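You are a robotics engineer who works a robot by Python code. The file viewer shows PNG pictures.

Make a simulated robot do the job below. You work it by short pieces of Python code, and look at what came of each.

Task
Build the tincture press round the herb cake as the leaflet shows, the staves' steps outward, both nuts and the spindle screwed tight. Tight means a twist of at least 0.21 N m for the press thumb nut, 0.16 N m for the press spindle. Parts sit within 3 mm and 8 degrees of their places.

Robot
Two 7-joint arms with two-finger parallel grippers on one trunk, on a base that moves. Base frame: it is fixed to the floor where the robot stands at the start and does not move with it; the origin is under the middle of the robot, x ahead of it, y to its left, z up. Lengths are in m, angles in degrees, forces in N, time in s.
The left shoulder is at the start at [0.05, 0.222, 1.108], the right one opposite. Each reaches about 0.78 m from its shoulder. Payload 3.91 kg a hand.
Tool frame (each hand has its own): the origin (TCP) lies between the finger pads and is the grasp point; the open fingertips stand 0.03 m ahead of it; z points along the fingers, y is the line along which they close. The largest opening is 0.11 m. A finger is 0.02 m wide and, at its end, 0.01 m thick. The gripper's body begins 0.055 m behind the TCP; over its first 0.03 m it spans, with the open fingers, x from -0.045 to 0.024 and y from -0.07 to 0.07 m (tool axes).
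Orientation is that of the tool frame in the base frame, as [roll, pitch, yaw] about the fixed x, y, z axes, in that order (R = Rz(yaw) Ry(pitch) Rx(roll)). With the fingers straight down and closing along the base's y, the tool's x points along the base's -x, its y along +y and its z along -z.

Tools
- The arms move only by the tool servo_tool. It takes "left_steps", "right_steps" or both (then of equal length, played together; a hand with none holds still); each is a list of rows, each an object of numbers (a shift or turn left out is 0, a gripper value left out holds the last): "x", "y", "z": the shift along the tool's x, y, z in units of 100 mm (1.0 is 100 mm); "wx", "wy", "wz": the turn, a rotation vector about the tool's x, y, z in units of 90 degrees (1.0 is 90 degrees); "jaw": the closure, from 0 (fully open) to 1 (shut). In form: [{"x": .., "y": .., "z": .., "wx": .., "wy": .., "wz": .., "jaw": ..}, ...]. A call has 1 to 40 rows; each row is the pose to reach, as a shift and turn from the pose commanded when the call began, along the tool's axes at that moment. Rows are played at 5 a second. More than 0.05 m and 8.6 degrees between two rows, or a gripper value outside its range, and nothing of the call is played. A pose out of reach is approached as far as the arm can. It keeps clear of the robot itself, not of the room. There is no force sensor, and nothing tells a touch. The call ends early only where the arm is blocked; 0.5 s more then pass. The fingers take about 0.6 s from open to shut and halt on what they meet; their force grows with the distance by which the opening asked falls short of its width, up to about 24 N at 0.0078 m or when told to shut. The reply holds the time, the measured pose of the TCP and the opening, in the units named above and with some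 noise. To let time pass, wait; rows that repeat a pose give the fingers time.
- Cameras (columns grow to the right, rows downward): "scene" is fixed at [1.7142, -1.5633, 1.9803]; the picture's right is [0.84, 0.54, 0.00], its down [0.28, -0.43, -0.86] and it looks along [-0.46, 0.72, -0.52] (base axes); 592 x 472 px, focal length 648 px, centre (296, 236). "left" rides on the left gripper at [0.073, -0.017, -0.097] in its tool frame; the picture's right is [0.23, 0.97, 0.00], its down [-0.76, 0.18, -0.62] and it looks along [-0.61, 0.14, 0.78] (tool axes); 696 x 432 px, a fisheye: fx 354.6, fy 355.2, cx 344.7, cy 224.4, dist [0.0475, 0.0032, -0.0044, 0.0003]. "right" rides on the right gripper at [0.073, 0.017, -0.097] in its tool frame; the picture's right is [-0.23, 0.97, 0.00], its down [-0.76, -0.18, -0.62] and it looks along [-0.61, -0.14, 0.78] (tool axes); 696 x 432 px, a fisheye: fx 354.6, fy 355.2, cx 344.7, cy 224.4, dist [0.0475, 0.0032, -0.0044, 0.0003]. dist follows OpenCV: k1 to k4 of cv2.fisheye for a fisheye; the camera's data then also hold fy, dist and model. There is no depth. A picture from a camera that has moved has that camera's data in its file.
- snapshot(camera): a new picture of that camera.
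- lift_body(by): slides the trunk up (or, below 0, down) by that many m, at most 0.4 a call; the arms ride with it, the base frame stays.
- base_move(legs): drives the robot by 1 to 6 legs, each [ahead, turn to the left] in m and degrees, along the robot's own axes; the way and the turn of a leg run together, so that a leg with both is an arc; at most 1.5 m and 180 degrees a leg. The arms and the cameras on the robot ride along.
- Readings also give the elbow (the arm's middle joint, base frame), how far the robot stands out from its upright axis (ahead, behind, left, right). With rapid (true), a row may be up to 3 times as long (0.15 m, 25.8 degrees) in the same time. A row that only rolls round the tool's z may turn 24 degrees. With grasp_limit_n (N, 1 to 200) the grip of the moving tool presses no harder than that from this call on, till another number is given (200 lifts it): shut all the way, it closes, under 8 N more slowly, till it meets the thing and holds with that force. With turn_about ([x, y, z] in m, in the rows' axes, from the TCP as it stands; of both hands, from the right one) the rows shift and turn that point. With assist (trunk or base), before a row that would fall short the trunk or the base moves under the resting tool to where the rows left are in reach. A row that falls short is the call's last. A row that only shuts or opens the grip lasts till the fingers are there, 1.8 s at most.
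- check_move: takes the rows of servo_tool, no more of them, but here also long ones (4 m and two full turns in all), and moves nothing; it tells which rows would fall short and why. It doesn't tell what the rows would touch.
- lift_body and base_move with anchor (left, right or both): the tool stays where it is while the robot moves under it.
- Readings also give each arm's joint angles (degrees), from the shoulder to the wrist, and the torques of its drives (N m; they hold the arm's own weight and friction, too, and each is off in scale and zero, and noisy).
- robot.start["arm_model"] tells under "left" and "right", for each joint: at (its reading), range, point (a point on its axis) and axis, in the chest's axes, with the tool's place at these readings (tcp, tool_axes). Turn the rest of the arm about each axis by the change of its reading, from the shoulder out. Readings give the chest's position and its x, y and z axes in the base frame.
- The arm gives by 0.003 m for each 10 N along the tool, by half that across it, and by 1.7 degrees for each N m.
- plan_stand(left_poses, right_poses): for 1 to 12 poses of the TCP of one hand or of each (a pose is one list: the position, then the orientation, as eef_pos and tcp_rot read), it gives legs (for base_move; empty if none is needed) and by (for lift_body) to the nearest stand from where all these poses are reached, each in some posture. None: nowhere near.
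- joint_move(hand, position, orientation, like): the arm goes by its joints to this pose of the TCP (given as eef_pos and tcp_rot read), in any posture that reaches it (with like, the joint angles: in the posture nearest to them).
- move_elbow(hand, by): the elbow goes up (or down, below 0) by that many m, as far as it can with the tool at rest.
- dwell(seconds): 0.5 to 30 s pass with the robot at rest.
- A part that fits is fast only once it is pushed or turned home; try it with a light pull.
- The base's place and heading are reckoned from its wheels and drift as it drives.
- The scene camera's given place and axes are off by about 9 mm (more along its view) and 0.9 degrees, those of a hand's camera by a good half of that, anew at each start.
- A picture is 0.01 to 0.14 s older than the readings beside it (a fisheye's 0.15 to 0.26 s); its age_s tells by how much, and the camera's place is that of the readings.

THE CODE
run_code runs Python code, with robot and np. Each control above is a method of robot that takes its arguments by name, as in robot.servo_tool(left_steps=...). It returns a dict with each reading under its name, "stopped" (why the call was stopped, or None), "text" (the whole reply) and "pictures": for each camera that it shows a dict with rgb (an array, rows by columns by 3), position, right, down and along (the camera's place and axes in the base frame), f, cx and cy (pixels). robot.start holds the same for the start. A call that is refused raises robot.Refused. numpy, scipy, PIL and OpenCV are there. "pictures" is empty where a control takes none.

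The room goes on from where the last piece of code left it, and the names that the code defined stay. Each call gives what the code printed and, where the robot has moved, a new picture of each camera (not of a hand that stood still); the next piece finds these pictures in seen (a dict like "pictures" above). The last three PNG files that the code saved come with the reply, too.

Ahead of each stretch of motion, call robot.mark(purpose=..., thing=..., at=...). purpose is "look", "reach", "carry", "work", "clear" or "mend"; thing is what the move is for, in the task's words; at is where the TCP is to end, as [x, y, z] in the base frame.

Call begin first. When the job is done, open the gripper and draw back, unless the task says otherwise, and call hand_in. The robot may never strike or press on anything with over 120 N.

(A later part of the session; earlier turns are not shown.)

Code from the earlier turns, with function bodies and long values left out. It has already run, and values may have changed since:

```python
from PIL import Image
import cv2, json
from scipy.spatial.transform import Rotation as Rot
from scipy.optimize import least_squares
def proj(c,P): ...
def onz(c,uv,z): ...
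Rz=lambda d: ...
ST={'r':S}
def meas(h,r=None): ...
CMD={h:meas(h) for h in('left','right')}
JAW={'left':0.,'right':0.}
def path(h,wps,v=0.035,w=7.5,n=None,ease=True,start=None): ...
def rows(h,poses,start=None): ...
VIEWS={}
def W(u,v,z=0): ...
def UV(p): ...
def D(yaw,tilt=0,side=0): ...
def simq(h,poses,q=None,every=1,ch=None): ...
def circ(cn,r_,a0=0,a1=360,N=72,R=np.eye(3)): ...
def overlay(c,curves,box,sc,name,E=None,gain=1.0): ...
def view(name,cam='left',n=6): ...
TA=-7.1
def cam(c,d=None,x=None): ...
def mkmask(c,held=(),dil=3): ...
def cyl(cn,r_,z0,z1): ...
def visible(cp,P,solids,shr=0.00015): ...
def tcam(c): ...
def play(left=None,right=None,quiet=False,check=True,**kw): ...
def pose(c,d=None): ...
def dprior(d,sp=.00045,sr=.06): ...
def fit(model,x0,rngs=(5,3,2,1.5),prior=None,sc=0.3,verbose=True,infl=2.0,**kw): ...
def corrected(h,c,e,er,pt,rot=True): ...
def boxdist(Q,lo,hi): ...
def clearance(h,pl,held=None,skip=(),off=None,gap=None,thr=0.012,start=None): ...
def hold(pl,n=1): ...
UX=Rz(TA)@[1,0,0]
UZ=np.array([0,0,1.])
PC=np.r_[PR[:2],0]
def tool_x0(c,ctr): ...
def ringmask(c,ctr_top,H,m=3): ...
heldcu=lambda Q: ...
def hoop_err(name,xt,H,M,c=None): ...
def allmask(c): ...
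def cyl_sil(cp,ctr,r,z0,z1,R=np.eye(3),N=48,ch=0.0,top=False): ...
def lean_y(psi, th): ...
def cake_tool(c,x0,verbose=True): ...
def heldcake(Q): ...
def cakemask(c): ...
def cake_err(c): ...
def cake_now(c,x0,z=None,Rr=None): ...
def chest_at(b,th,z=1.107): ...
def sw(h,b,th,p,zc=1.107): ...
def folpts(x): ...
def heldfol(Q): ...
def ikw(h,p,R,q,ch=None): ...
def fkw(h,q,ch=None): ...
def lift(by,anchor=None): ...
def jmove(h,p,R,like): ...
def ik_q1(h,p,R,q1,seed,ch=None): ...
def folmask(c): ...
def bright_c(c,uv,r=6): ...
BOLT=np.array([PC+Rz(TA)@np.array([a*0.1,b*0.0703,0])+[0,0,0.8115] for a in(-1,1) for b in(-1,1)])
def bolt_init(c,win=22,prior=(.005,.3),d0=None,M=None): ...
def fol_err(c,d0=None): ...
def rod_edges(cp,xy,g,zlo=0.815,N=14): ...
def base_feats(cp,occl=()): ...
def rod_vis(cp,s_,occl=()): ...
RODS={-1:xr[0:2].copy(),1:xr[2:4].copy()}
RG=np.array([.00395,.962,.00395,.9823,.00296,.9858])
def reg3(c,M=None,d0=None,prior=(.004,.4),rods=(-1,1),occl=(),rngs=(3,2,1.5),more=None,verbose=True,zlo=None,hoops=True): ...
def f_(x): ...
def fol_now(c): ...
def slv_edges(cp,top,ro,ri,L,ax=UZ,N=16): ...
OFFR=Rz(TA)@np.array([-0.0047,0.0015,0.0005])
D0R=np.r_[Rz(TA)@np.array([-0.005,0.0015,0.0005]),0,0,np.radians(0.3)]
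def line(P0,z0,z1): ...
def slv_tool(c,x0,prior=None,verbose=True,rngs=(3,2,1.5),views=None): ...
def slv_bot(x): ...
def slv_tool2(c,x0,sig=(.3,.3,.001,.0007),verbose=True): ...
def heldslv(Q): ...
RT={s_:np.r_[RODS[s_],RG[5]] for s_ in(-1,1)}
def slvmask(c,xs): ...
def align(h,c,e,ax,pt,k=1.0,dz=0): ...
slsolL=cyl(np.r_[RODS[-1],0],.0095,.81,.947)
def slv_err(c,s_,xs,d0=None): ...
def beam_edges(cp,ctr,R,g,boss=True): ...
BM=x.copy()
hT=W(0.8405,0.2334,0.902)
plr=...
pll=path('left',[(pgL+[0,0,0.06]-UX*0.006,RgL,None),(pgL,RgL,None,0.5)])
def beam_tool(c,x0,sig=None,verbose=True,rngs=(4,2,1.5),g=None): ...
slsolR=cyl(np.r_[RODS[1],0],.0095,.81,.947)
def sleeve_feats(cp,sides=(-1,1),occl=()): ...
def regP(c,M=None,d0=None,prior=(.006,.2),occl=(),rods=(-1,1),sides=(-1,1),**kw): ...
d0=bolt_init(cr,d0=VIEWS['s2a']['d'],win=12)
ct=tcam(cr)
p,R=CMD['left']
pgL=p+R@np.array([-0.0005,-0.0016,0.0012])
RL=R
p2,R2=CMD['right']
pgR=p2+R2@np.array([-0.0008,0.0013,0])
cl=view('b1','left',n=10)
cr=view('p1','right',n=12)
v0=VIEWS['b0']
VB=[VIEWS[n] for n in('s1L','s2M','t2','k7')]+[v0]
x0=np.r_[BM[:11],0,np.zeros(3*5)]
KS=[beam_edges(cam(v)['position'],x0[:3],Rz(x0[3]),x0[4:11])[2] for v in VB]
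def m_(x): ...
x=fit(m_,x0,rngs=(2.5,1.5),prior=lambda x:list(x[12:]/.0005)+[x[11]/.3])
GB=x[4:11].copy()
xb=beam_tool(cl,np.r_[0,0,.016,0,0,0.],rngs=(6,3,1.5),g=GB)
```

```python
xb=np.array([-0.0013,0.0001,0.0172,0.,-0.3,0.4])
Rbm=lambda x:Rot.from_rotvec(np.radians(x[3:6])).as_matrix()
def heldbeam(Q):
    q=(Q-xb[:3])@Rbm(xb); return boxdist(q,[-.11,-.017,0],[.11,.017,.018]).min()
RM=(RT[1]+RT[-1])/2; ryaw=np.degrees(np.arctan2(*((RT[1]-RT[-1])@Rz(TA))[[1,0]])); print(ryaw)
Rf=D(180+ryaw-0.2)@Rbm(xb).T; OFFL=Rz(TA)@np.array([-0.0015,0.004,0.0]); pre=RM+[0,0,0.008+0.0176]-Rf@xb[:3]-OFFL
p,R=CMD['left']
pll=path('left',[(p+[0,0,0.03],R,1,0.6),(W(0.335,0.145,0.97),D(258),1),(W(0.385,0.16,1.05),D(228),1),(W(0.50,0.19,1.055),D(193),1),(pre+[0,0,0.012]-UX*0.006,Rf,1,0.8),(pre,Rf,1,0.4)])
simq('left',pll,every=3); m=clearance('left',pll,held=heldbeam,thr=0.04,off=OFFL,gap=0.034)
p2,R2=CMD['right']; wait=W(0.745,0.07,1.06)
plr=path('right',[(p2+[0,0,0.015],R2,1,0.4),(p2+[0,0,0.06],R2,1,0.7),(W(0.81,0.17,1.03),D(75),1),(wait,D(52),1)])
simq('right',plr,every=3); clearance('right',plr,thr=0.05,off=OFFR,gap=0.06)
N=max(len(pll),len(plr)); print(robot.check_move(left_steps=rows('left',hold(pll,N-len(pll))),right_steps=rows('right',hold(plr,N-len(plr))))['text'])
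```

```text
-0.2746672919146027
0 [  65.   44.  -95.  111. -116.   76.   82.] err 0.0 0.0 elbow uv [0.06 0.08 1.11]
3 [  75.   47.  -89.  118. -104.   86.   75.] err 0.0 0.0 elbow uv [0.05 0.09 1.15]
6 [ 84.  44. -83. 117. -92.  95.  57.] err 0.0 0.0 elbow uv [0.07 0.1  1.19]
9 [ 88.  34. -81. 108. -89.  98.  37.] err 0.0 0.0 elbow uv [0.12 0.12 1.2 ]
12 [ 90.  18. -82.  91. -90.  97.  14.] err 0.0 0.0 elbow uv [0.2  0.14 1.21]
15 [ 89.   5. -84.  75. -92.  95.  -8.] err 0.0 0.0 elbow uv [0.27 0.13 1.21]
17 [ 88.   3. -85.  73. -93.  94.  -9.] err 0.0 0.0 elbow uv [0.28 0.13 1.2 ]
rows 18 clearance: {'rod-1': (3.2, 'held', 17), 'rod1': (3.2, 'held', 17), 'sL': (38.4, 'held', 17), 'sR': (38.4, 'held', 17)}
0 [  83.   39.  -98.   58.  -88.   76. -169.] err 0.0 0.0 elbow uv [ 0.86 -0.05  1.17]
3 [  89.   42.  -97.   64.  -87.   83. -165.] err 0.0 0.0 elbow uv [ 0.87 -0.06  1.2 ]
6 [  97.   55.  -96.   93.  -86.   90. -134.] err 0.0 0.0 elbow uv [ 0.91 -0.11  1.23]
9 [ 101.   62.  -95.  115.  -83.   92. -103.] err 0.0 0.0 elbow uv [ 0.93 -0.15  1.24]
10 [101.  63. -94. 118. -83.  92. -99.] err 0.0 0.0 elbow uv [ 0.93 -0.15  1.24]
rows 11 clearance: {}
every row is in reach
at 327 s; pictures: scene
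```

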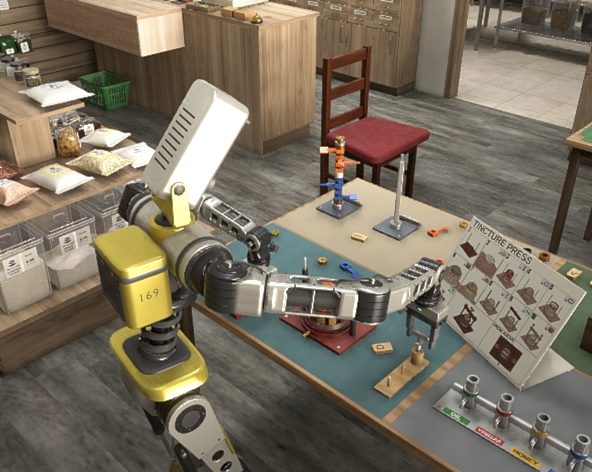

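```python
pre=pre+[0,0,0.002]
pll=path('left',[(p+[0,0,0.03],R,1,0.6),(W(0.335,0.145,0.97),D(258),1),(W(0.385,0.16,1.05),D(228),1),(W(0.50,0.19,1.057),D(193),1),(pre+[0,0,0.012]-UX*0.006,Rf,1,0.8),(pre,Rf,1,0.4)])
robot.mark(purpose='carry',thing='beam',at=[float(v) for v in pre])
play(left=hold(pll,2),right=plr); cl=view('b2','left',n=10); cr=view('p2','right',n=12)
x=beam_tool(cl,xb,rngs=(4,2,1.5),g=GB)
Image.fromarray(np.clip(cl['f32']*1.2,0,255).astype(np.uint8)).resize((1392,864),Image.LANCZOS).save('/tmp/a.png')
Image.fromarray(np.clip(cr['f32']*1.2,0,255).astype(np.uint8)).resize((1392,864),Image.LANCZOS).save('/tmp/b.png')
```

```text
t 331.2 stopped None base [0.8504, -0.7018, 71.8] chest [0.85, -0.7012, 1.2076]
  left [1.0368, -0.2698, 1.0338] [-179.8, -0.6, -6.6] gap 0.0342 q [88.8, 3.7, -84.9, 73.4, -92.7, 93.9, -8.8] tau [14.4, 0.86, 6.03, -0.26, -0.02, -0.1, 0.07] elb [0.7471, -0.3013, 1.2017]
  right [1.2081, -0.4177, 1.0602] [179.8, 0.0, -134.7] gap 0.06 q [101.4, 62.6, -94.7, 118.0, -82.8, 92.3, -98.2] tau [9.31, -0.76, 6.08, -0.67, 0.02, 0.0, 0.0] elb [1.3652, -0.6581, 1.2348]
  err mm (table axes) left [0.6 3.  3.2] deg [ 0.2 -0.3  0.1]
  err mm (table axes) right [0.  0.3 0.2] deg [ 0.12  0.16 -0.08]
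n 45 med res 0.171 inl 0.93
beam [-0.2  -0.2  16.06  0.24  0.41 -0.26] sd [0.28 0.11 0.38 0.37 0.44 0.15]
at 331 s; pictures: scene, right, left, a.png, b.png
```

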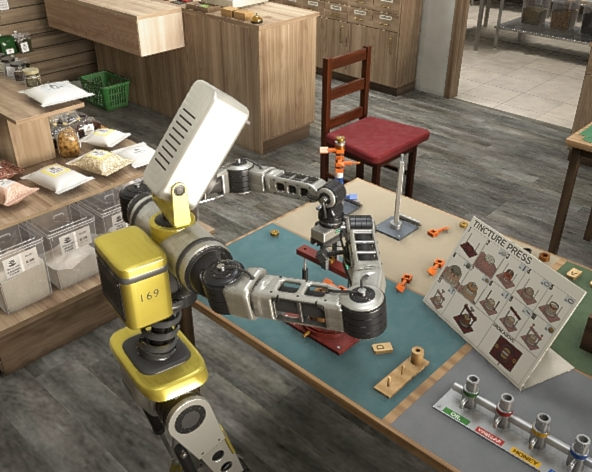

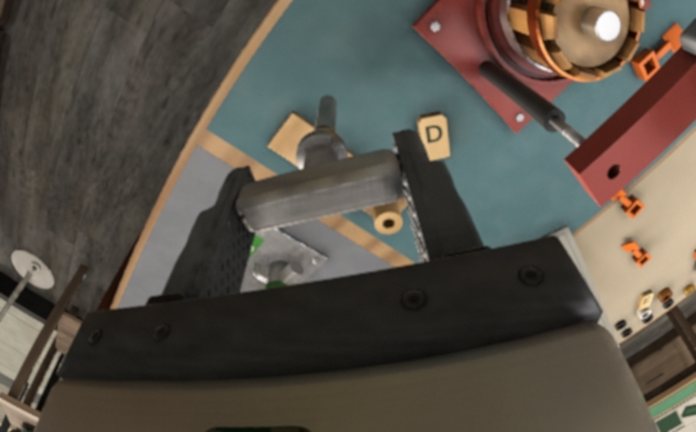

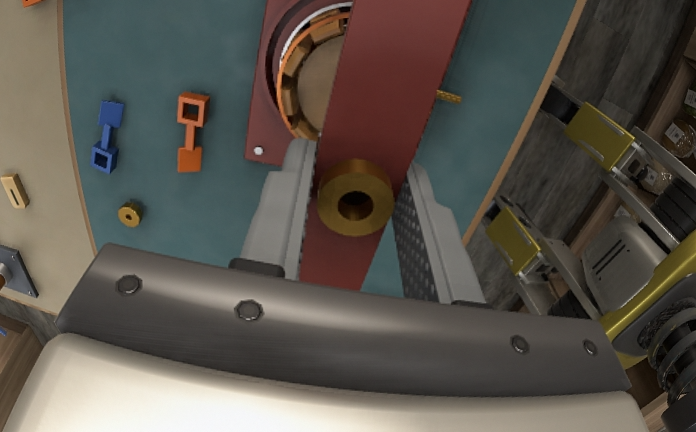

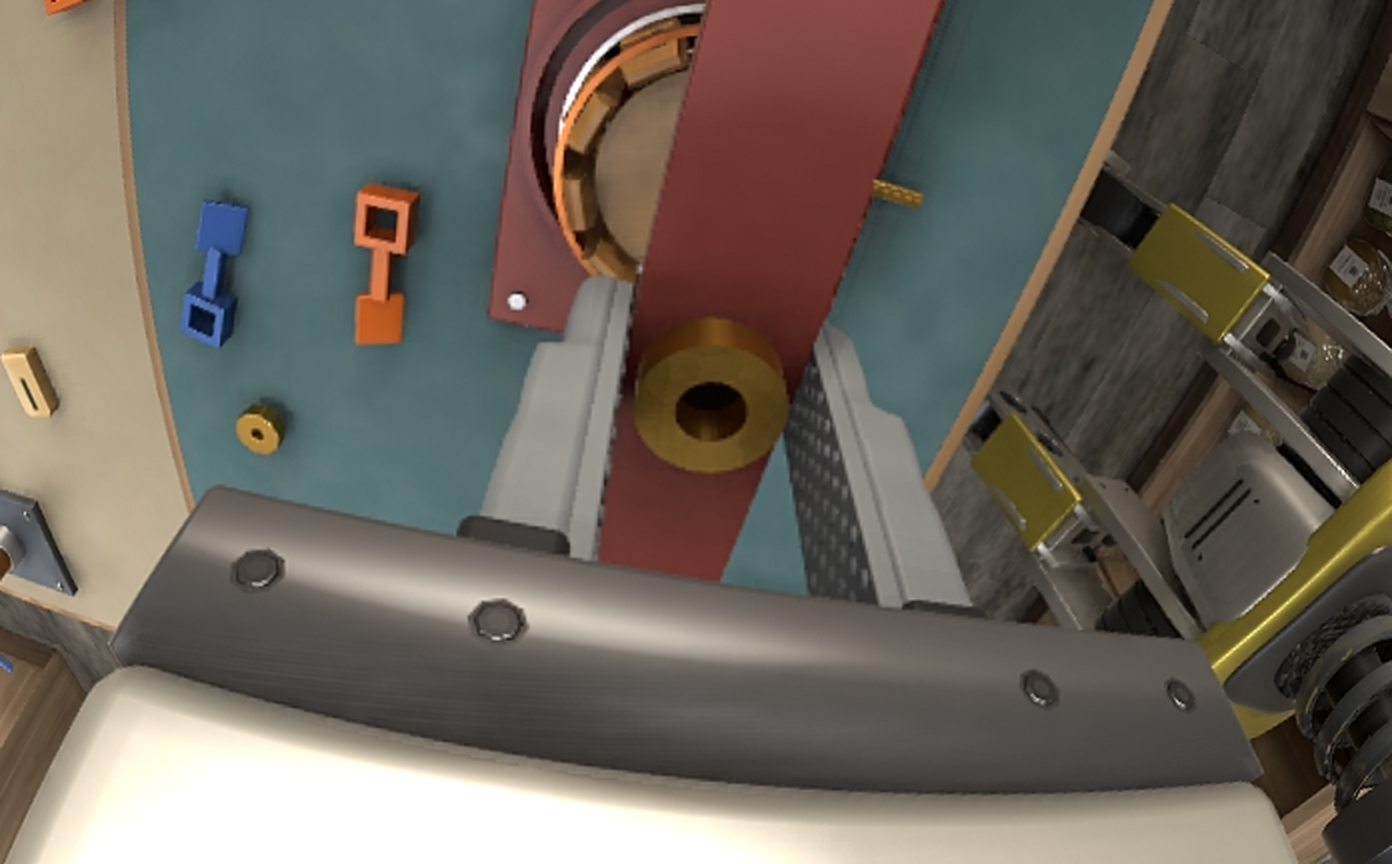

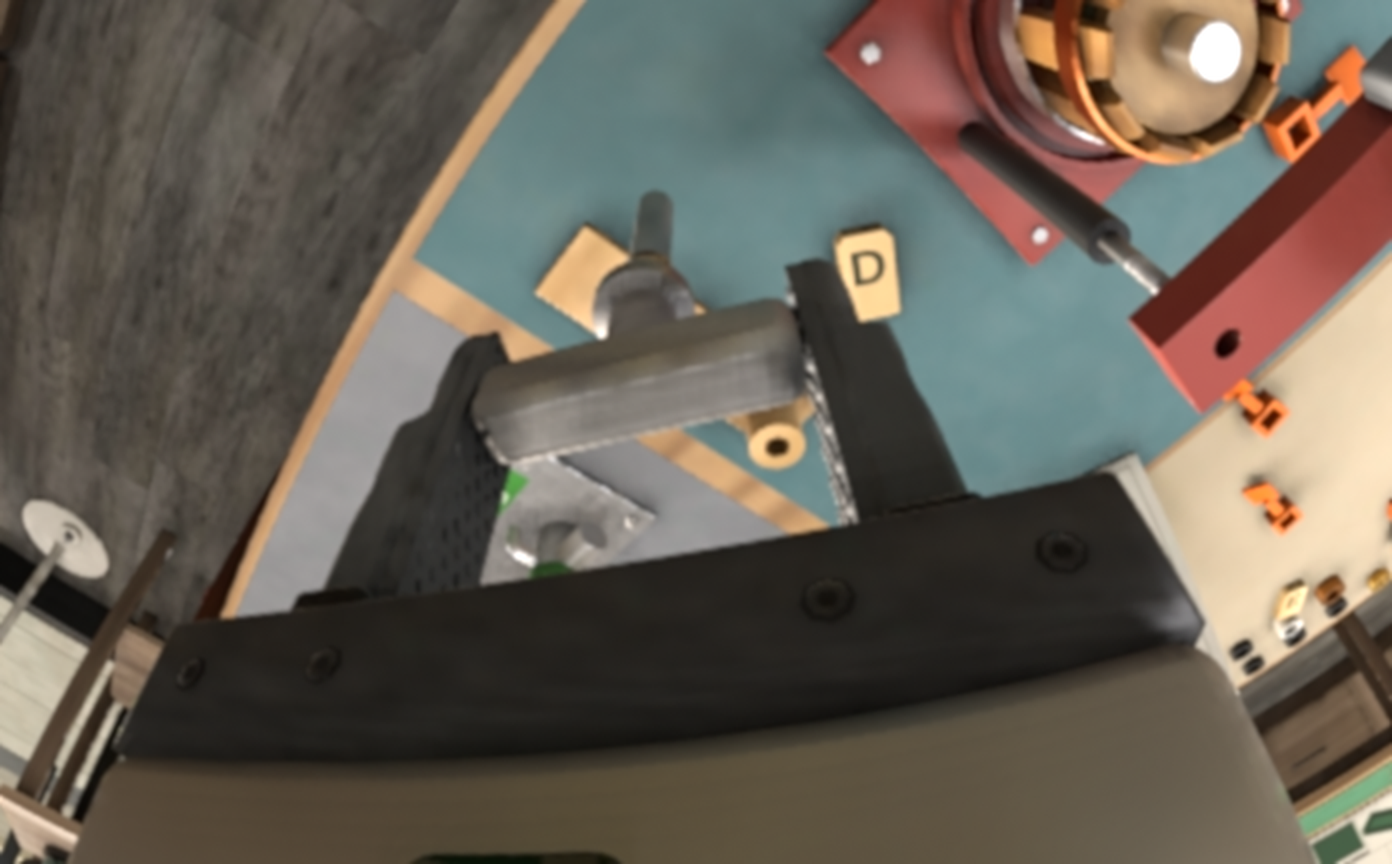

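```python
def beammask(c,ctr,Rw,m=4):
    M=np.zeros((432,696),np.uint8); cv=cam(c)
    for a0 in np.arange(-.11,.11,.02):
        P=np.array([[a,b_,z] for a in(a0,a0+.02) for b_ in(-.017,.017) for z in(0,-.018)])@Rw.T+ctr
        if ((P-cv['position'])@cv['along']).min()>0.01: cv2.fillConvexPoly(M,cv2.convexHull(np.round(proj(cv,P)).astype(np.int32)),1)
    return cv2.dilate(M,np.ones((2*m+1,2*m+1),np.uint8))
def spinmask(c):
    M=np.zeros((432,696),np.uint8); ct=tcam(c)
    for P in (np.array([[a,b_,z] for a in(-.009,.009) for b_ in(-.033,.031) for z in(.003,.022)]),np.vstack([circ([0,-.002,z],.013,N=12)[0] for z in(.02,.04)]),np.vstack([circ([0,-.002,z],.008,N=12)[0] for z in(.04,.106)])):
        cv2.fillConvexPoly(M,cv2.convexHull(np.round(proj(ct,P)).astype(np.int32)),1)
    return cv2.dilate(M,np.ones((7,7),np.uint8))
CUP=PC+Rz(TA)@np.array([-0.0007,-0.0016,0])
def joint_beam(cl,cr,xb,dl0,dr0,verbose=True):
    cl['d']=dl0; cr['d']=dr0; p,R=pose(cl); ctr=p+R@xb[:3]; Rw=R@Rbm(xb)@np.diag([1,-1,-1.]); sets=[]
    for c,extra in((cl,None),(cr,spinmask(cr))):
        Mb=beammask(c,ctr,Rw); M=Mb if extra is None else Mb|extra
        regP(c,M,d0=c['d'],prior=(.005,.15),rods=(1,) if c is cr else (),sides=(1,) if c is cr else (),verbose=verbose); mP=c['mask'].copy(); cp=cam(c)['position']
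        P,T=base_feats(cp,[slsolL,slsolR])
        if c is cr:
            a_,b_=sleeve_feats(cp,(1,)); r_,t_=rod_edges(cp,RODS[1],RG); k=r_[:,2]>.95; P,T=np.vstack([P,a_,r_[k]]),np.vstack([T,b_,t_[k]])
        mkmask(c); mB=c['mask'].copy() if extra is None else c['mask']|extra
        sets.append((c,P,T,mP,mB))
    p,R=pose(cl); ctr=p+R@xb[:3]; Rw=R@Rbm(xb)@np.diag([1,-1,-1.])
    Ks=[beam_edges(cam(c)['position'],ctr,Rw,GB)[2] for c in(cl,cr)]
    def bw(x): p,R=pose(cl,x[:6]); return p+R@x[12:15],R@Rbm(x[12:18])@np.diag([1,-1,-1.])
    def m_(x):
        out=[]; ctr,Rw=bw(x)
        for i,((c,P,T,mP,mB),k) in enumerate(zip(sets,Ks)):
            cv=cam(c,x[6*i:6*i+6]); a=dict(cv); a['mask']=mP; b_=dict(cv); b_['mask']=mB; g=GB.copy(); g[[0,1,2,4,5,6]]*=x[18]
            Pb,Tb,_=beam_edges(cv['position'],ctr,Rw,g); out+=[(a,P,T),(b_,Pb[k],Tb[k])]
        return out
    x0=np.r_[cl['d'],cr['d'],xb,1.0]
    x=fit(m_,x0,rngs=(4,2.5,1.5),prior=lambda x:list(dprior(x[:6],.005,.15))+list(dprior(x[6:12],.006,.2))+[x[15]/.4,(x[16]-xb[4])/.6,(x[17]-xb[5])/.5,(x[18]-1)/.008],verbose=verbose)
    cl['d']=x[:6]; cr['d']=x[6:12]; ctr,Rw=bw(x); joint_beam.m=m_(x)
    holes={s_:ctr+Rw@np.array([0,0,-0.0176])+Rw[:,0]*np.sign(Rw[:,0]@UX)*s_*0.09173 for s_ in(-1,1)}
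    J=fit.so.jac; C=np.linalg.pinv(J.T@J)
    print('dl',np.round(x[:3]@Rz(TA)*1e3,2),np.round(np.degrees(x[3:6])@Rz(TA),2),'dr',np.round(x[6:9]@Rz(TA)*1e3,2),np.round(np.degrees(x[9:12])@Rz(TA),2),'xb',np.round(x[12:18]*[1e3,1e3,1e3,1,1,1],2),'scale',round(x[18],4))
    for s_ in(-1,1): print('hole',s_,np.round((holes[s_]-RT[s_])@Rz(TA)*1000,2))
    print('up',np.round(np.degrees(Rw[:,2]@Rz(TA))[:2],2)); return x,ctr,Rw,holes
dl0=bolt_init(cl,d0=VIEWS['b0']['d'],win=10,M=beammask(cl,RM+[0,0,.03],Rz(TA))); dr0=bolt_init(cr,d0=D0R,win=10,M=spinmask(cr))
xj,ctr,Rw,holes=joint_beam(cl,cr,np.r_[-0.0008,0,0.0166,0,0,0.1],dl0,dr0)
m=joint_beam.m; overlay(m[0][0],[m[0][1],m[1][1]],(220,0,500,300),4,'/tmp/a.png',gain=1.3); overlay(m[2][0],[m[2][1],m[3][1]],(400,0,696,220),5,'/tmp/b.png',gain=1.3)
```

```text
bolts [[258.0, 150.0]] res [[-0.0, 0.0]] d [-2.1  0.5  1.1] [0.02 0.03 0.01]
bolts [[435.0, 27.0], [520.0, 117.0]] res [[-0.1, 0.2], [0.3, -0.2]] d [-4.2  2.5  1.4] [0.06 0.05 0.15]
n 49 med res 0.196 inl 0.73
reg d mm [-2.19  1.49  1.53] [ 0.02  0.01 -0.04] sd [0.7  0.68 1.6 ] [0.15 0.15 0.13]
n 126 med res 0.334 inl 0.8
reg d mm [-5.85  4.63 -4.37] [0.09 0.02 0.05] sd [0.35 1.08 1.49] [0.14 0.07 0.12]
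n 240 med res 0.264 inl 0.8
dl [-2.41  1.7   0.87] [ 0.02  0.03 -0.05] dr [-5.75  4.57 -4.66] [0.15 0.03 0.09] xb [-0.32 -0.18 16.01  0.1  -0.37  0.04] scale 0.9956
hole -1 [ 0.71  0.86 14.78]
hole 1 [ 0.72  1.79 15.27]
up [-0.16 -0.31]
at 331 s; pictures: a.png, b.png
```

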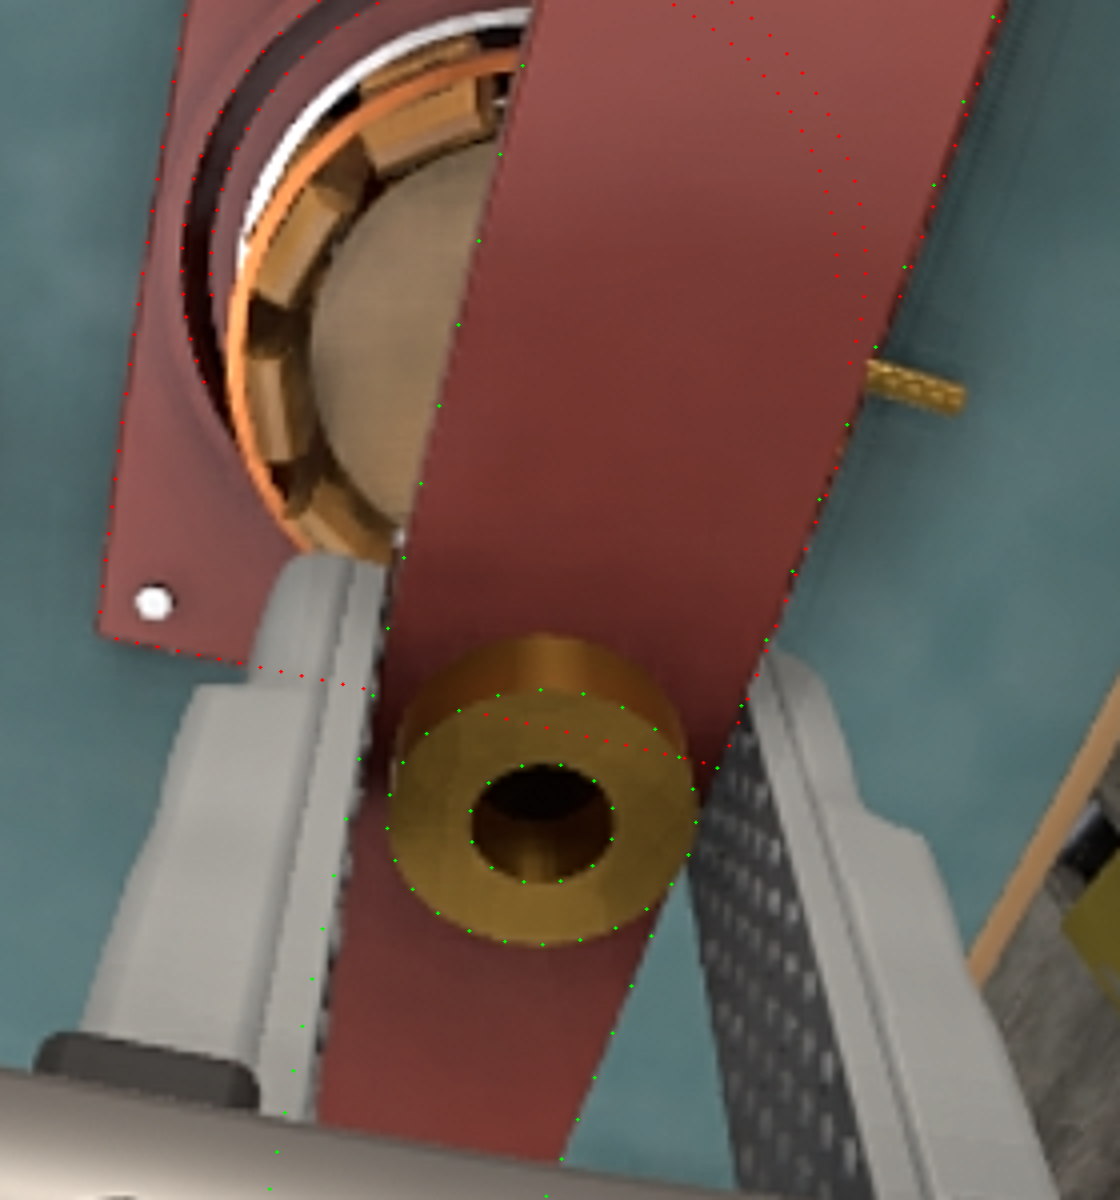

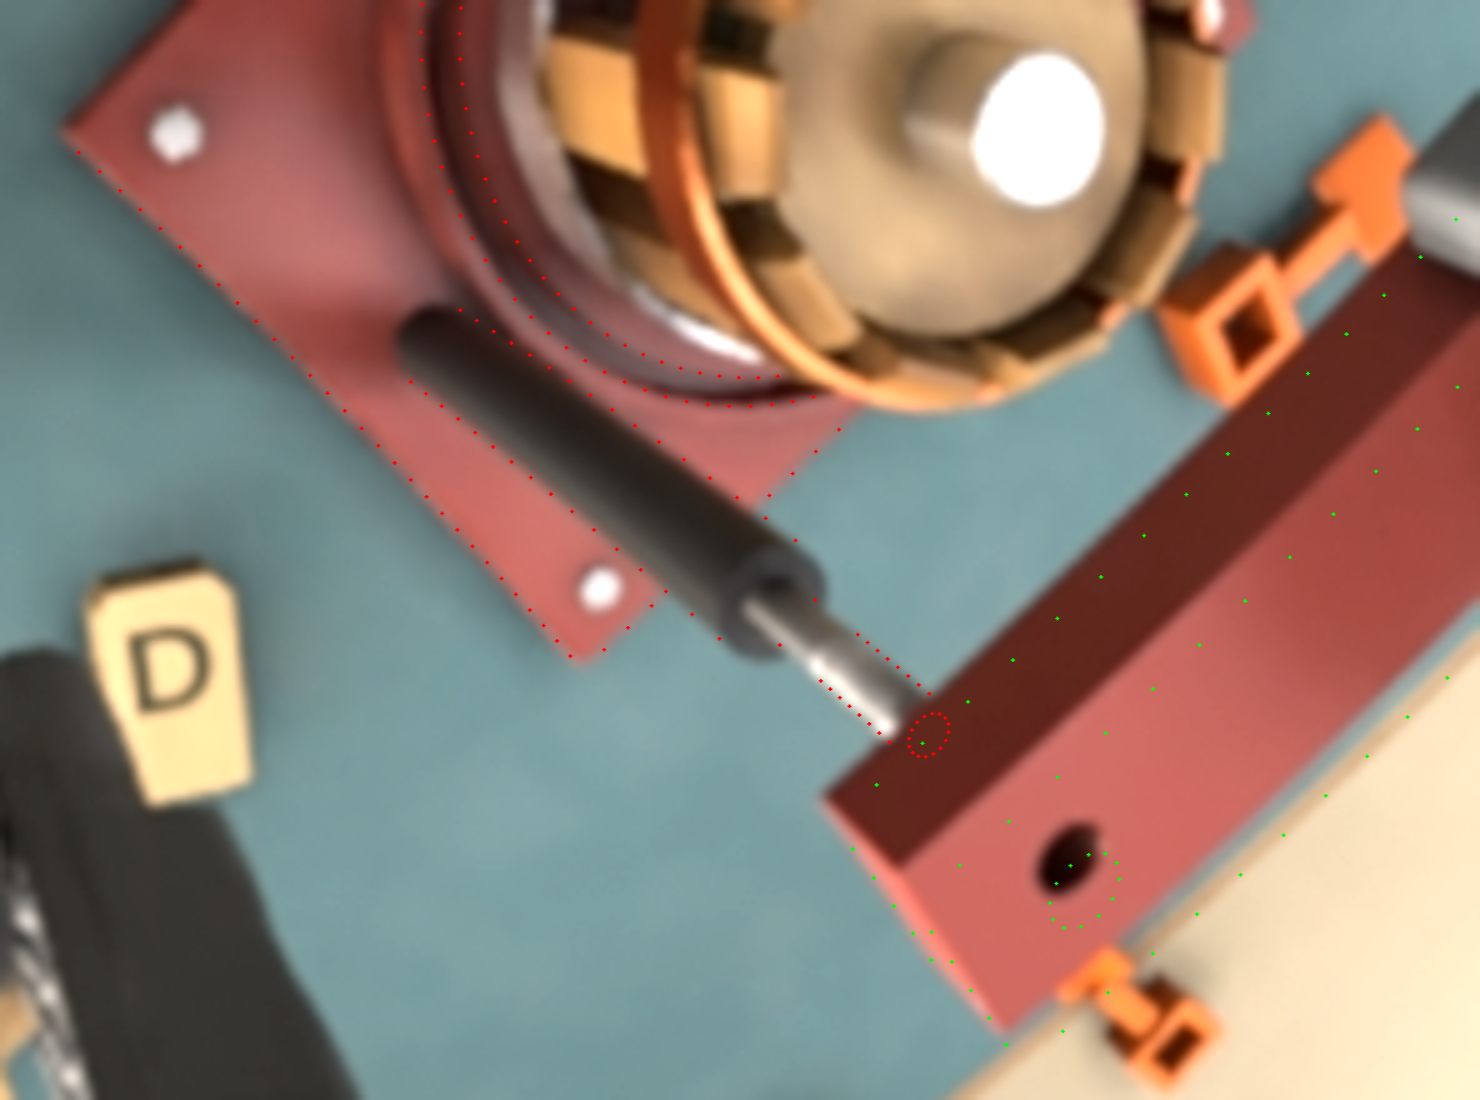

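```python
D0R=np.r_[Rz(TA)@np.array([-0.0046,0.0012,0.0005]),0,0,np.radians(0.2)]; D0L=np.r_[Rz(TA)@np.array([-0.002,0.002,-0.0003]),0,0,np.radians(0.1)]
def bolt_obs(c,M=None):
    cc=cam(c); Ps=[];Os=[]; sol=[cyl(PC,0.06,.824,.9)]
    for P,vis in zip(BOLT,visible(cc['position'],BOLT,sol,shr=-0.004)):
        uv=proj(cc,P[None])[0]; u0,v0=np.round(uv).astype(int)
        if not vis or not(9<u0<686 and 9<v0<422) or (M is not None and M[v0-5:v0+6,u0-5:u0+6].any()): continue
        q=bright_c(c,uv,8)
        if q is not None and np.linalg.norm(q-uv)<5: Ps.append(P); Os.append(q)
    return np.array(Ps).reshape(-1,3),np.array(Os).reshape(-1,2)
def dark_c(c,uv,r=10):
    g=c['f32'][...,0]; u0,v0=int(round(uv[0])),int(round(uv[1]))
    for _ in range(3):
        w=g[v0-r:v0+r+1,u0-r:u0+r+1]; bg=np.median(np.r_[w[0],w[-1],w[:,0],w[:,-1]]); w=np.clip((bg-w)/(bg-w.min())-0.25,0,0.3); Y,X=np.mgrid[-r:r+1,-r:r+1]
        q=np.array([u0+(w*X).sum()/w.sum(),v0+(w*Y).sum()/w.sum()]); u0,v0=int(round(q[0])),int(round(q[1]))
    return q
def joint_beam(cl,cr,xb,dl0,dr0,verbose=True):
    cl['d']=dl0.copy(); cr['d']=dr0.copy(); p,R=pose(cl); ctr=p+R@xb[:3]; Rw=R@Rbm(xb)@np.diag([1,-1,-1.]); sets=[]; PT=[]
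    for c,extra in((cl,None),(cr,spinmask(cr))):
        Mb=beammask(c,ctr,Rw,6); mkmask(c); mB=c['mask'].copy() if extra is None else c['mask']|extra; mP=mB|Mb|allmask(c); cp=cam(c)['position']
        P,T=base_feats(cp,[slsolL,slsolR])
        if c is cr:
            a_,b_=sleeve_feats(cp,(1,)); r_,t_=rod_edges(cp,RODS[1],RG); k=r_[:,2]>.95; s_,u_=slv_edges(cp,np.r_[RODS[1],.946],.0089,.0045,.137); P,T=np.vstack([P,a_,r_[k],s_[39:46]]),np.vstack([T,b_,t_[k],u_[39:46]])
        sets.append((c,P,T,mP,mB)); PT.append(bolt_obs(c,mB|Mb))
    Ks=[beam_edges(cam(c)['position'],ctr,Rw,GB)[2] for c in(cl,cr)]
    def bw(x): p,R=pose(cl,x[:6]); return p+R@x[12:15],R@Rbm(x[12:18])@np.diag([1,-1,-1.])
    def hole(x,s_,z=0): ctr,Rw=bw(x); return ctr+Rw[:,2]*z+Rw[:,0]*np.sign(Rw[:,0]@UX)*s_*0.09173
    x0=np.r_[cl['d'],cr['d'],xb,1.0]; ho=dark_c(cr,proj(cam(cr),hole(x0,1)[None])[0],11)
    def m_(x):
        out=[]; ctr,Rw=bw(x)
        for i,((c,P,T,mP,mB),k) in enumerate(zip(sets,Ks)):
            cv=cam(c,x[6*i:6*i+6]); a=dict(cv); a['mask']=mP; b_=dict(cv); b_['mask']=mB; g=GB.copy(); g[[1,2,4,5,6]]*=x[18]
            Pb,Tb,_=beam_edges(cv['position'],ctr,Rw,g); out+=[(a,P,T),(b_,Pb[k],Tb[k])]
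        return out
    def pr(x):
        e=list(dprior(x[:6]-D0L,.0015,.15))+list(dprior(x[6:12]-D0R,.0015,.2))+[x[15]/.4,(x[16]-xb[4])/.6,(x[17]-xb[5])/.5,(x[18]-1)/.008]
        for i,c in enumerate((cl,cr)):
            if len(PT[i][0]): e+=list(((proj(cam(c,x[6*i:6*i+6]),PT[i][0])-PT[i][1])/0.35).ravel())
        return e+list((proj(cam(cr,x[6:12]),hole(x,1)[None])[0]-ho)/0.35)
    x1=least_squares(lambda x:np.r_[pr(x),(x[12:15]-xb[:3])/.0005],x0,x_scale=[1e-3]*15+[1]*3+[.01]).x
    x=fit(m_,x1,rngs=(3,2,1.5),prior=pr,verbose=verbose)
    cl['d']=x[:6]; cr['d']=x[6:12]; ctr,Rw=bw(x); joint_beam.m=m_(x); holes={s_:hole(x,s_,-0.0176) for s_ in(-1,1)}
    C=np.linalg.pinv(fit.so.jac.T@fit.so.jac)
    print('dl',np.round(x[:3]@Rz(TA)*1e3,2),np.round(np.degrees(x[3:6])@Rz(TA),2),'dr',np.round(x[6:9]@Rz(TA)*1e3,2),np.round(np.degrees(x[9:12])@Rz(TA),2),'xb',np.round(x[12:18]*[1e3,1e3,1e3,1,1,1],2),'scale',round(x[18],4),'pt res',np.round(np.array(pr(x)[16:])*.35,2))
    for s_ in(-1,1):
        G=np.array([(hole(x+np.eye(19)[i]*1e-5,s_,-.0176)-holes[s_])/1e-5 for i in range(19)]).T; G=Rz(TA).T@G
        print('hole',s_,np.round((holes[s_]-RT[s_])@Rz(TA)*1000,2),'sd',np.round(np.sqrt(np.diag(G@C@G.T))*1000,2))
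    print('up',np.round(np.degrees(Rw[:,2]@Rz(TA))[:2],2)); return x,ctr,Rw,holes
xj,ctr,Rw,holes=joint_beam(cl,cr,np.r_[-0.0005,0,0.0163,0,0,0.1],D0L,D0R)
m=joint_beam.m; overlay(m[2][0],[m[2][1],m[3][1]],(400,0,696,220),5,'/tmp/b.png',gain=1.3)
```

```text
n 285 med res 0.255 inl 0.72
dl [-3.    1.77 -0.32] [ 0.07 -0.03  0.07] dr [-5.01  2.48  0.67] [ 0.13 -0.15  0.33] xb [-1.08  0.04 17.15  0.34 -0.38  0.15] scale 1.0018 pt res [0.04 0.32 0.22 0.32 0.18 0.31]
hole -1 [-0.59  0.8  12.35] sd [0.23 0.53 0.8 ]
hole 1 [-0.59  1.75 13.01] sd [0.23 0.54 0.78]
up [-0.21 -0.59]
at 331 s; pictures: b.png
```

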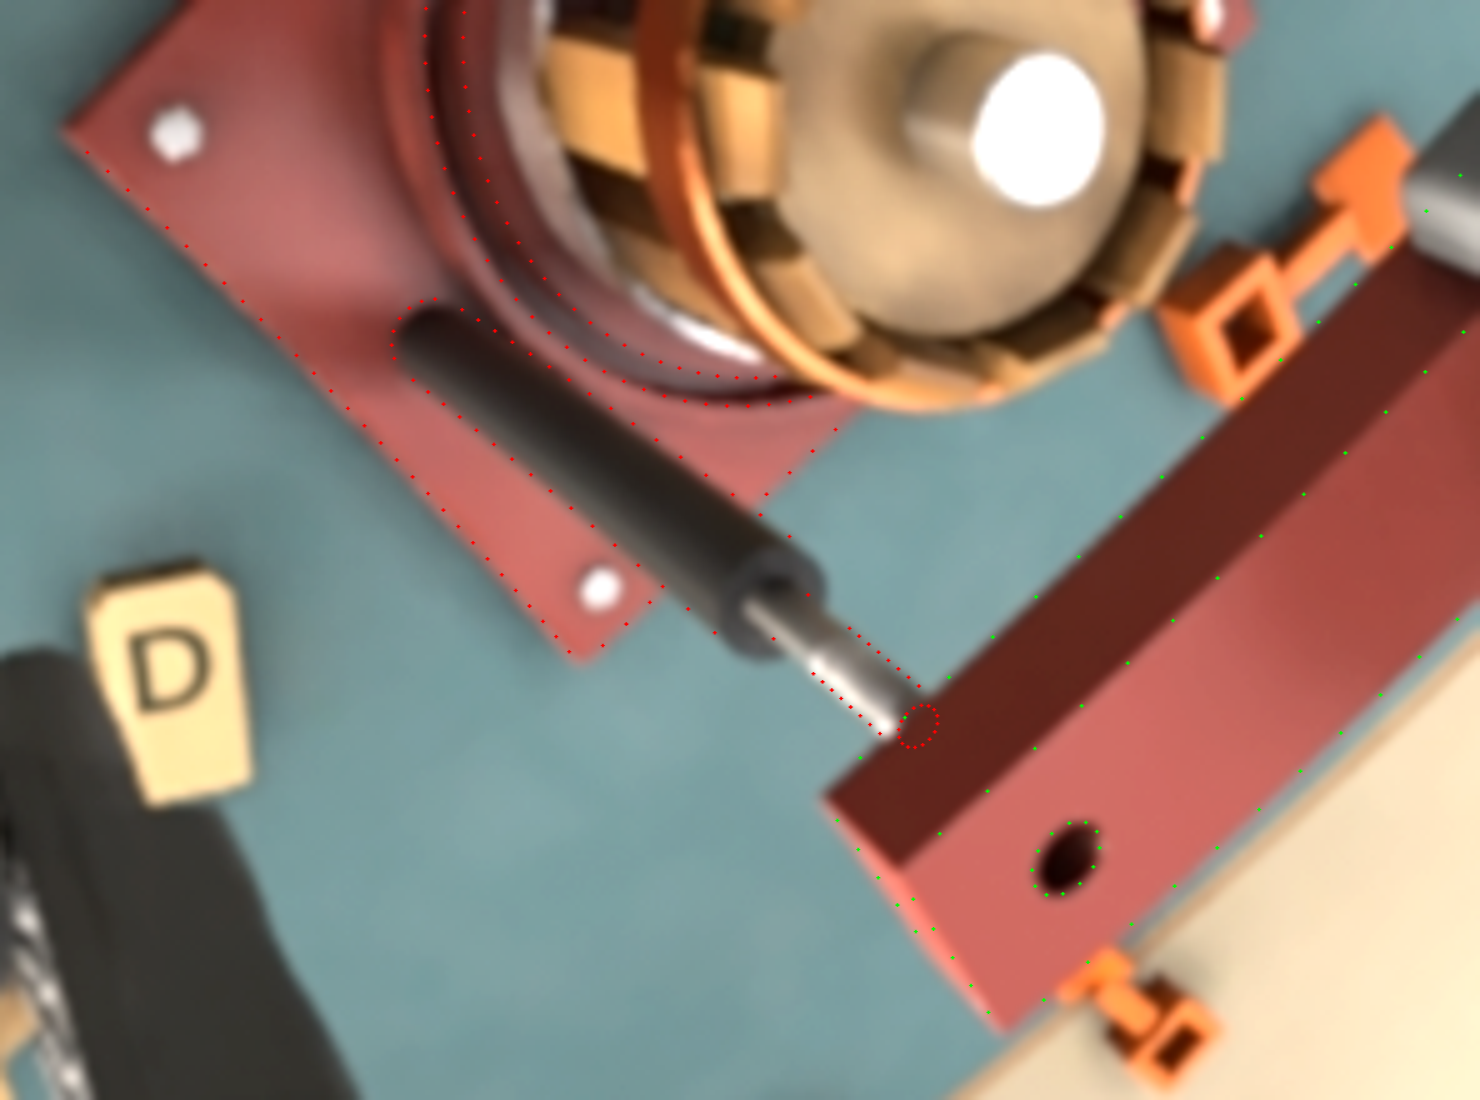

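```python
def beam_corr(cl,Rw,holes,dz,k=1.0,kt=0.7):
    mid=(holes[1]+holes[-1])/2; e=(mid-RM)*[1,1,0]*k; a=holes[1]-holes[-1]; b_=RT[1]-RT[-1]; yaw=np.cross(b_,a)[2]/np.linalg.norm(a)**2
    er=np.cross(UZ,Rw[:,2])*kt+UZ*yaw*k; return corrected('left',cl,e+[0,0,dz],er,mid)
pn,Rn=beam_corr(cl,Rw,holes,0.0085); p,R=CMD['left']; print((pn-p)@Rz(TA)*1000)
pl=[(pn+[0,0,z],Rn,1) for z in(0.006,0.003,0.001,0)]
play(left=hold(pl,2)); cl=view('b3','left',n=10); cr=view('p3','right',n=12)
xj,ctr,Rw,holes=joint_beam(cl,cr,np.r_[-0.001,0,0.017,0,-.2,0.1],D0L,D0R)
```

```text
[ 0.678  -1.028  -8.5016]
t 332.5 stopped None base [0.8504, -0.7018, 71.8] chest [0.8501, -0.7012, 1.2076]
  left [1.0358, -0.2719, 1.0249] [179.6, -0.5, -6.9] gap 0.0342 q [87.9, 3.6, -85.3, 73.3, -93.0, 93.2, -9.1] tau [14.38, 0.1, 5.98, -0.42, -0.04, -0.12, 0.05] elb [0.7463, -0.3013, 1.1977]
  err mm (table axes) left [-0.8  1.8  2.8] deg [ 0.01 -0.34  0.09]
n 274 med res 0.292 inl 0.7
dl [-2.58  1.42 -0.04] [0.06 0.01 0.28] dr [-4.99  2.58  0.78] [ 0.07 -0.1   0.32] xb [-1.18  0.06 17.35  0.3  -0.44  0.09] scale 1.0048 pt res [ 0.63  0.14 -0.03  0.28  0.24  0.29  0.25  0.29]
hole -1 [-0.43 -1.31  3.9 ] sd [0.29 0.5  0.79]
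hole 1 [-0.43 -0.64  4.15] sd [0.29 0.53 0.78]
up [-0.08 -0.04]
at 333 s; pictures: scene, left
```

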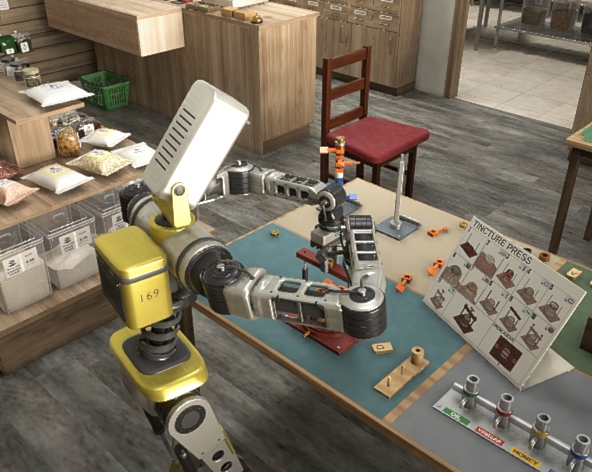

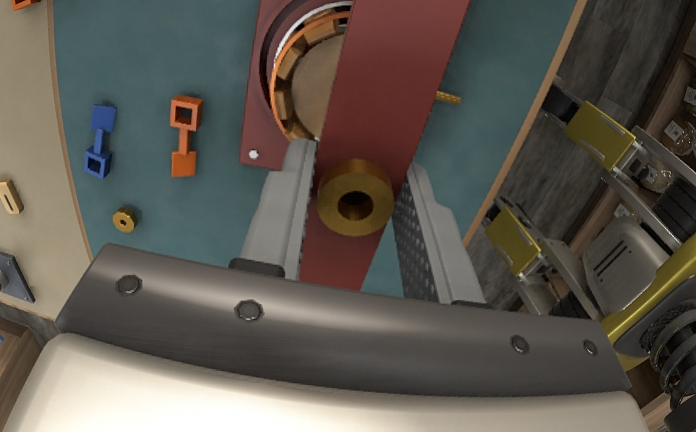

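```python
pn,Rn=beam_corr(cl,Rw,holes,0,k=0.7,kt=0); t0=np.array(ST['r']['left_joint torques'])
pl=[(pn-[0,0,z],Rn,1) for z in(0.001,0.003,0.005,0.007,0.009)]
r=play(left=hold(pl,2)); print(np.array(r['left_joint torques'])-t0); cl=view('b4','left',n=10); cr=view('p4','right',n=12)
xj,ctr,Rw,holes=joint_beam(cl,cr,np.r_[-0.001,0,0.017,0,-.2,0.1],D0L,D0R)
m=joint_beam.m; overlay(m[2][0],[m[2][1],m[3][1]],(400,0,696,220),5,'/tmp/b.png',gain=1.3)
```

```text
t 334.0 stopped None base [0.8504, -0.7017, 71.8] chest [0.8501, -0.7012, 1.2075]
  left [1.0372, -0.2708, 1.0156] [179.6, -0.5, -6.9] gap 0.0342 q [87.0, 3.6, -85.9, 73.1, -93.6, 92.3, -9.4] tau [14.33, 0.65, 5.95, -0.14, -0.1, -0.2, 0.08] elb [0.7452, -0.2992, 1.1916]
  err mm (table axes) left [0.2 2.4 2.5] deg [ 0.01 -0.34  0.24]
[-0.05  0.55 -0.03  0.28 -0.06 -0.08  0.03]
n 275 med res 0.276 inl 0.71
dl [-2.35  2.49  0.39] [0.1  0.01 0.28] dr [-5.03  2.24  0.93] [ 0.05 -0.04  0.25] xb [-0.96 -0.06 16.92  0.42 -0.6   0.15] scale 1.0024 pt res [ 0.57  0.24  0.08 -0.01  0.33  0.39  0.18  0.4 ]
hole -1 [ 0.4   0.63 -4.44] sd [0.31 0.48 0.77]
hole 1 [ 0.41  1.08 -4.57] sd [0.31 0.51 0.78]
up [ 0.04 -0.18]
at 334 s; pictures: scene, left, b.png
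```

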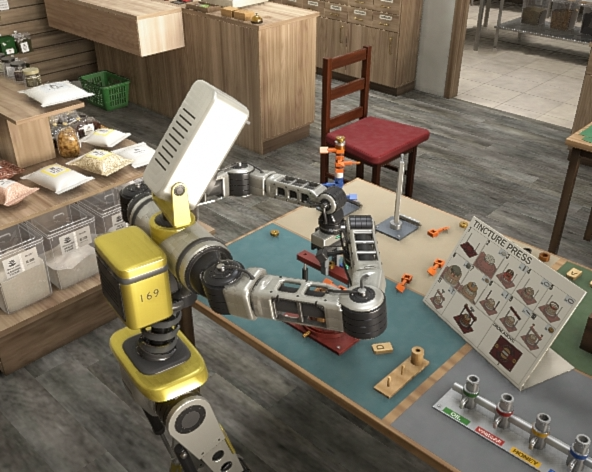

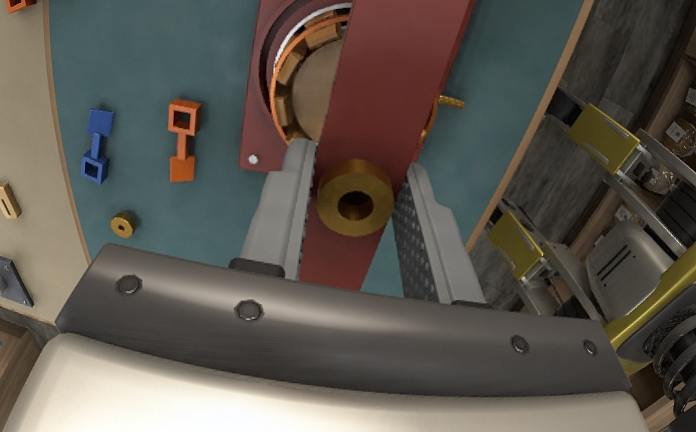

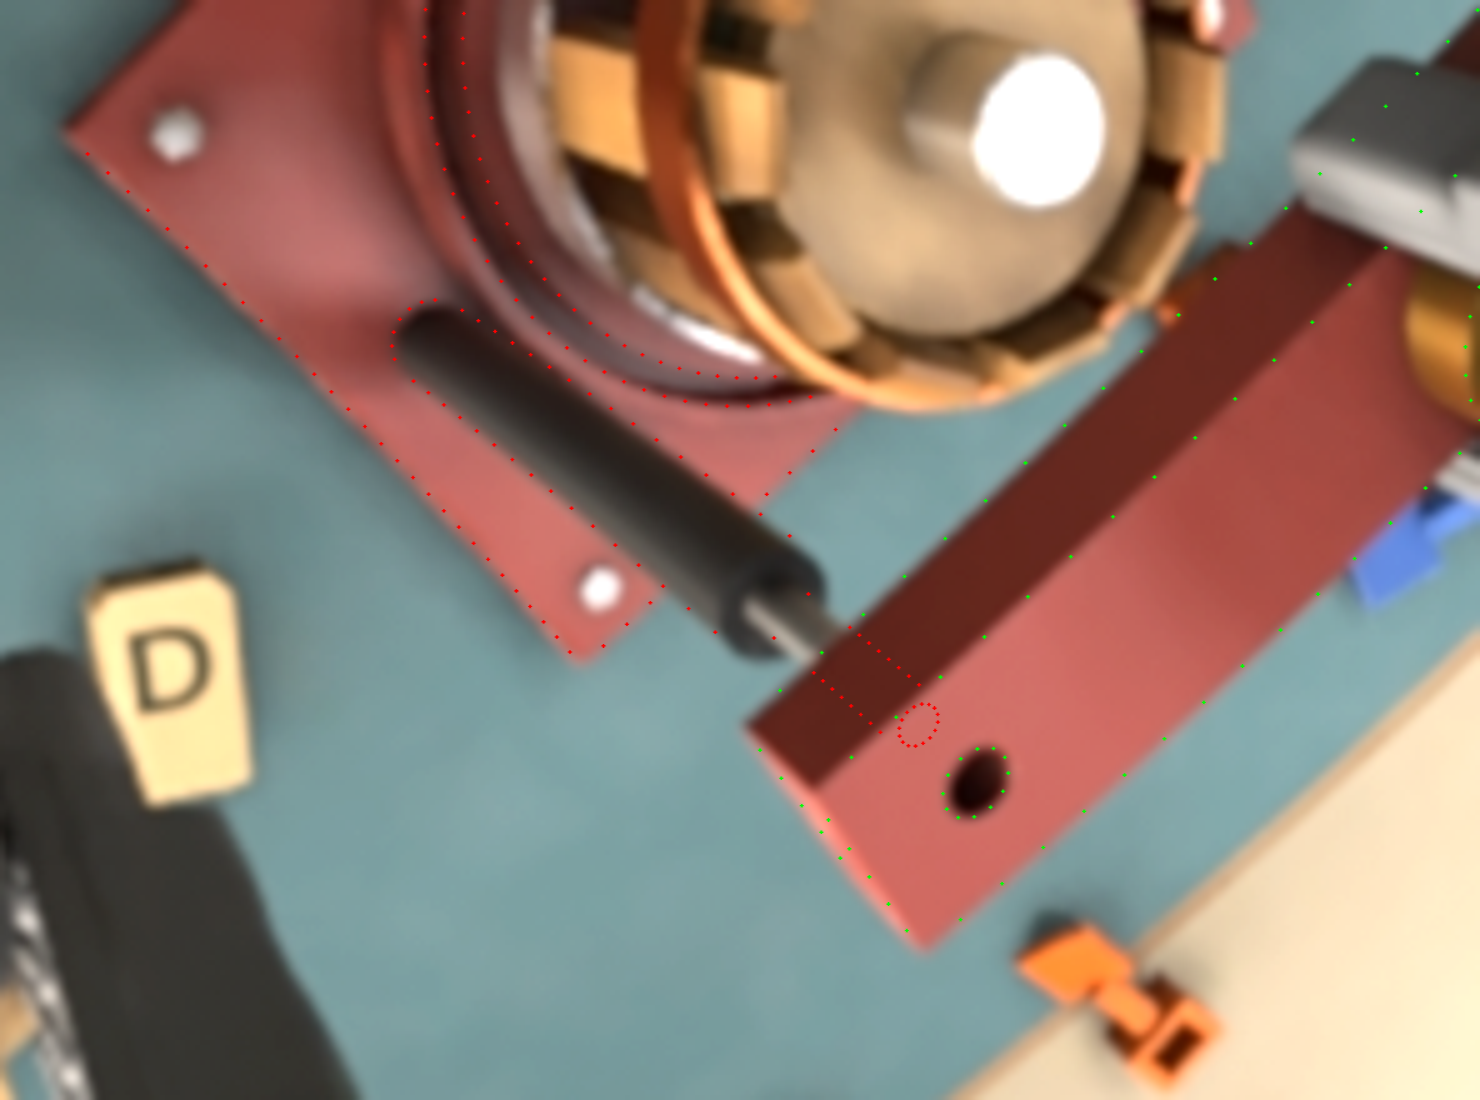

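```python
p,R=CMD['left']; p=p+Rz(TA)@np.array([-0.0003,-0.0005,0]); t0=np.array(ST['r']['left_joint torques']); e0=(meas('left')[0]-CMD['left'][0])[2]
r=play(left=[(p-[0,0,z],R,1) for z in(0.002,0.005,0.009,0.013)],quiet=True); dt=np.array(r['left_joint torques'])-t0; ez=(meas('left')[0]-CMD['left'][0])[2]-e0; print(dt,ez)
if ez<0.0025 and dt[0]>-2:
    r=play(left=hold([(p-[0,0,z],R,1) for z in(0.018,0.024,0.029,0.033,0.0355,0.0375)],2)); print(np.array(r['left_joint torques'])-t0)
cl=view('b5','left',n=10); cr=view('p5','right',n=12)
xj,ctr,Rw,holes=joint_beam(cl,cr,np.r_[-0.001,0,0.017,0,-.2,0.1],D0L,D0R); print(ctr[2])
m=joint_beam.m; overlay(m[2][0],[m[2][1],m[3][1]],(400,0,696,220),5,'/tmp/b.png',gain=1.3)
```

```text
[ 0.33 -0.13  0.1   0.    0.06  0.04 -0.04] -0.001100000000000101
t 336.8 stopped None base [0.8504, -0.7017, 71.8] chest [0.848, -0.7029, 1.2075]
  left [1.0384, -0.2708, 0.9894] [-180.0, -0.9, -6.9] gap 0.0339 q [84.5, 3.5, -87.6, 72.6, -95.6, 89.5, -9.7] tau [5.45, -0.62, 0.92, -0.27, 0.09, -0.47, 0.11] elb [0.7492, -0.3039, 1.18]
  err mm (table axes) left [ 1.7  3.  13.8] deg [ 0.41 -0.75  0.24]
[-8.88 -1.27 -5.03 -0.13  0.19 -0.27  0.03]
n 205 med res 0.31 inl 0.7
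dl [-2.28  2.56 -0.57] [0.04 0.08 0.33] dr [-4.97  1.59  0.45] [ 0.05 -0.01  0.3 ] xb [-1.77  8.73 36.2   0.02  0.48  0.85] scale 1.0006 pt res [ 0.56  0.27 -0.04  0.29 -0.11 -0.03]
hole -1 [  1.01  -7.14 -52.46] sd [0.31 0.49 0.83]
hole 1 [  0.96  -8.71 -48.39] sd [0.31 0.37 0.66]
up [-1.27 -0.04]
0.9529685881413801
at 337 s; pictures: scene, left, b.png
```

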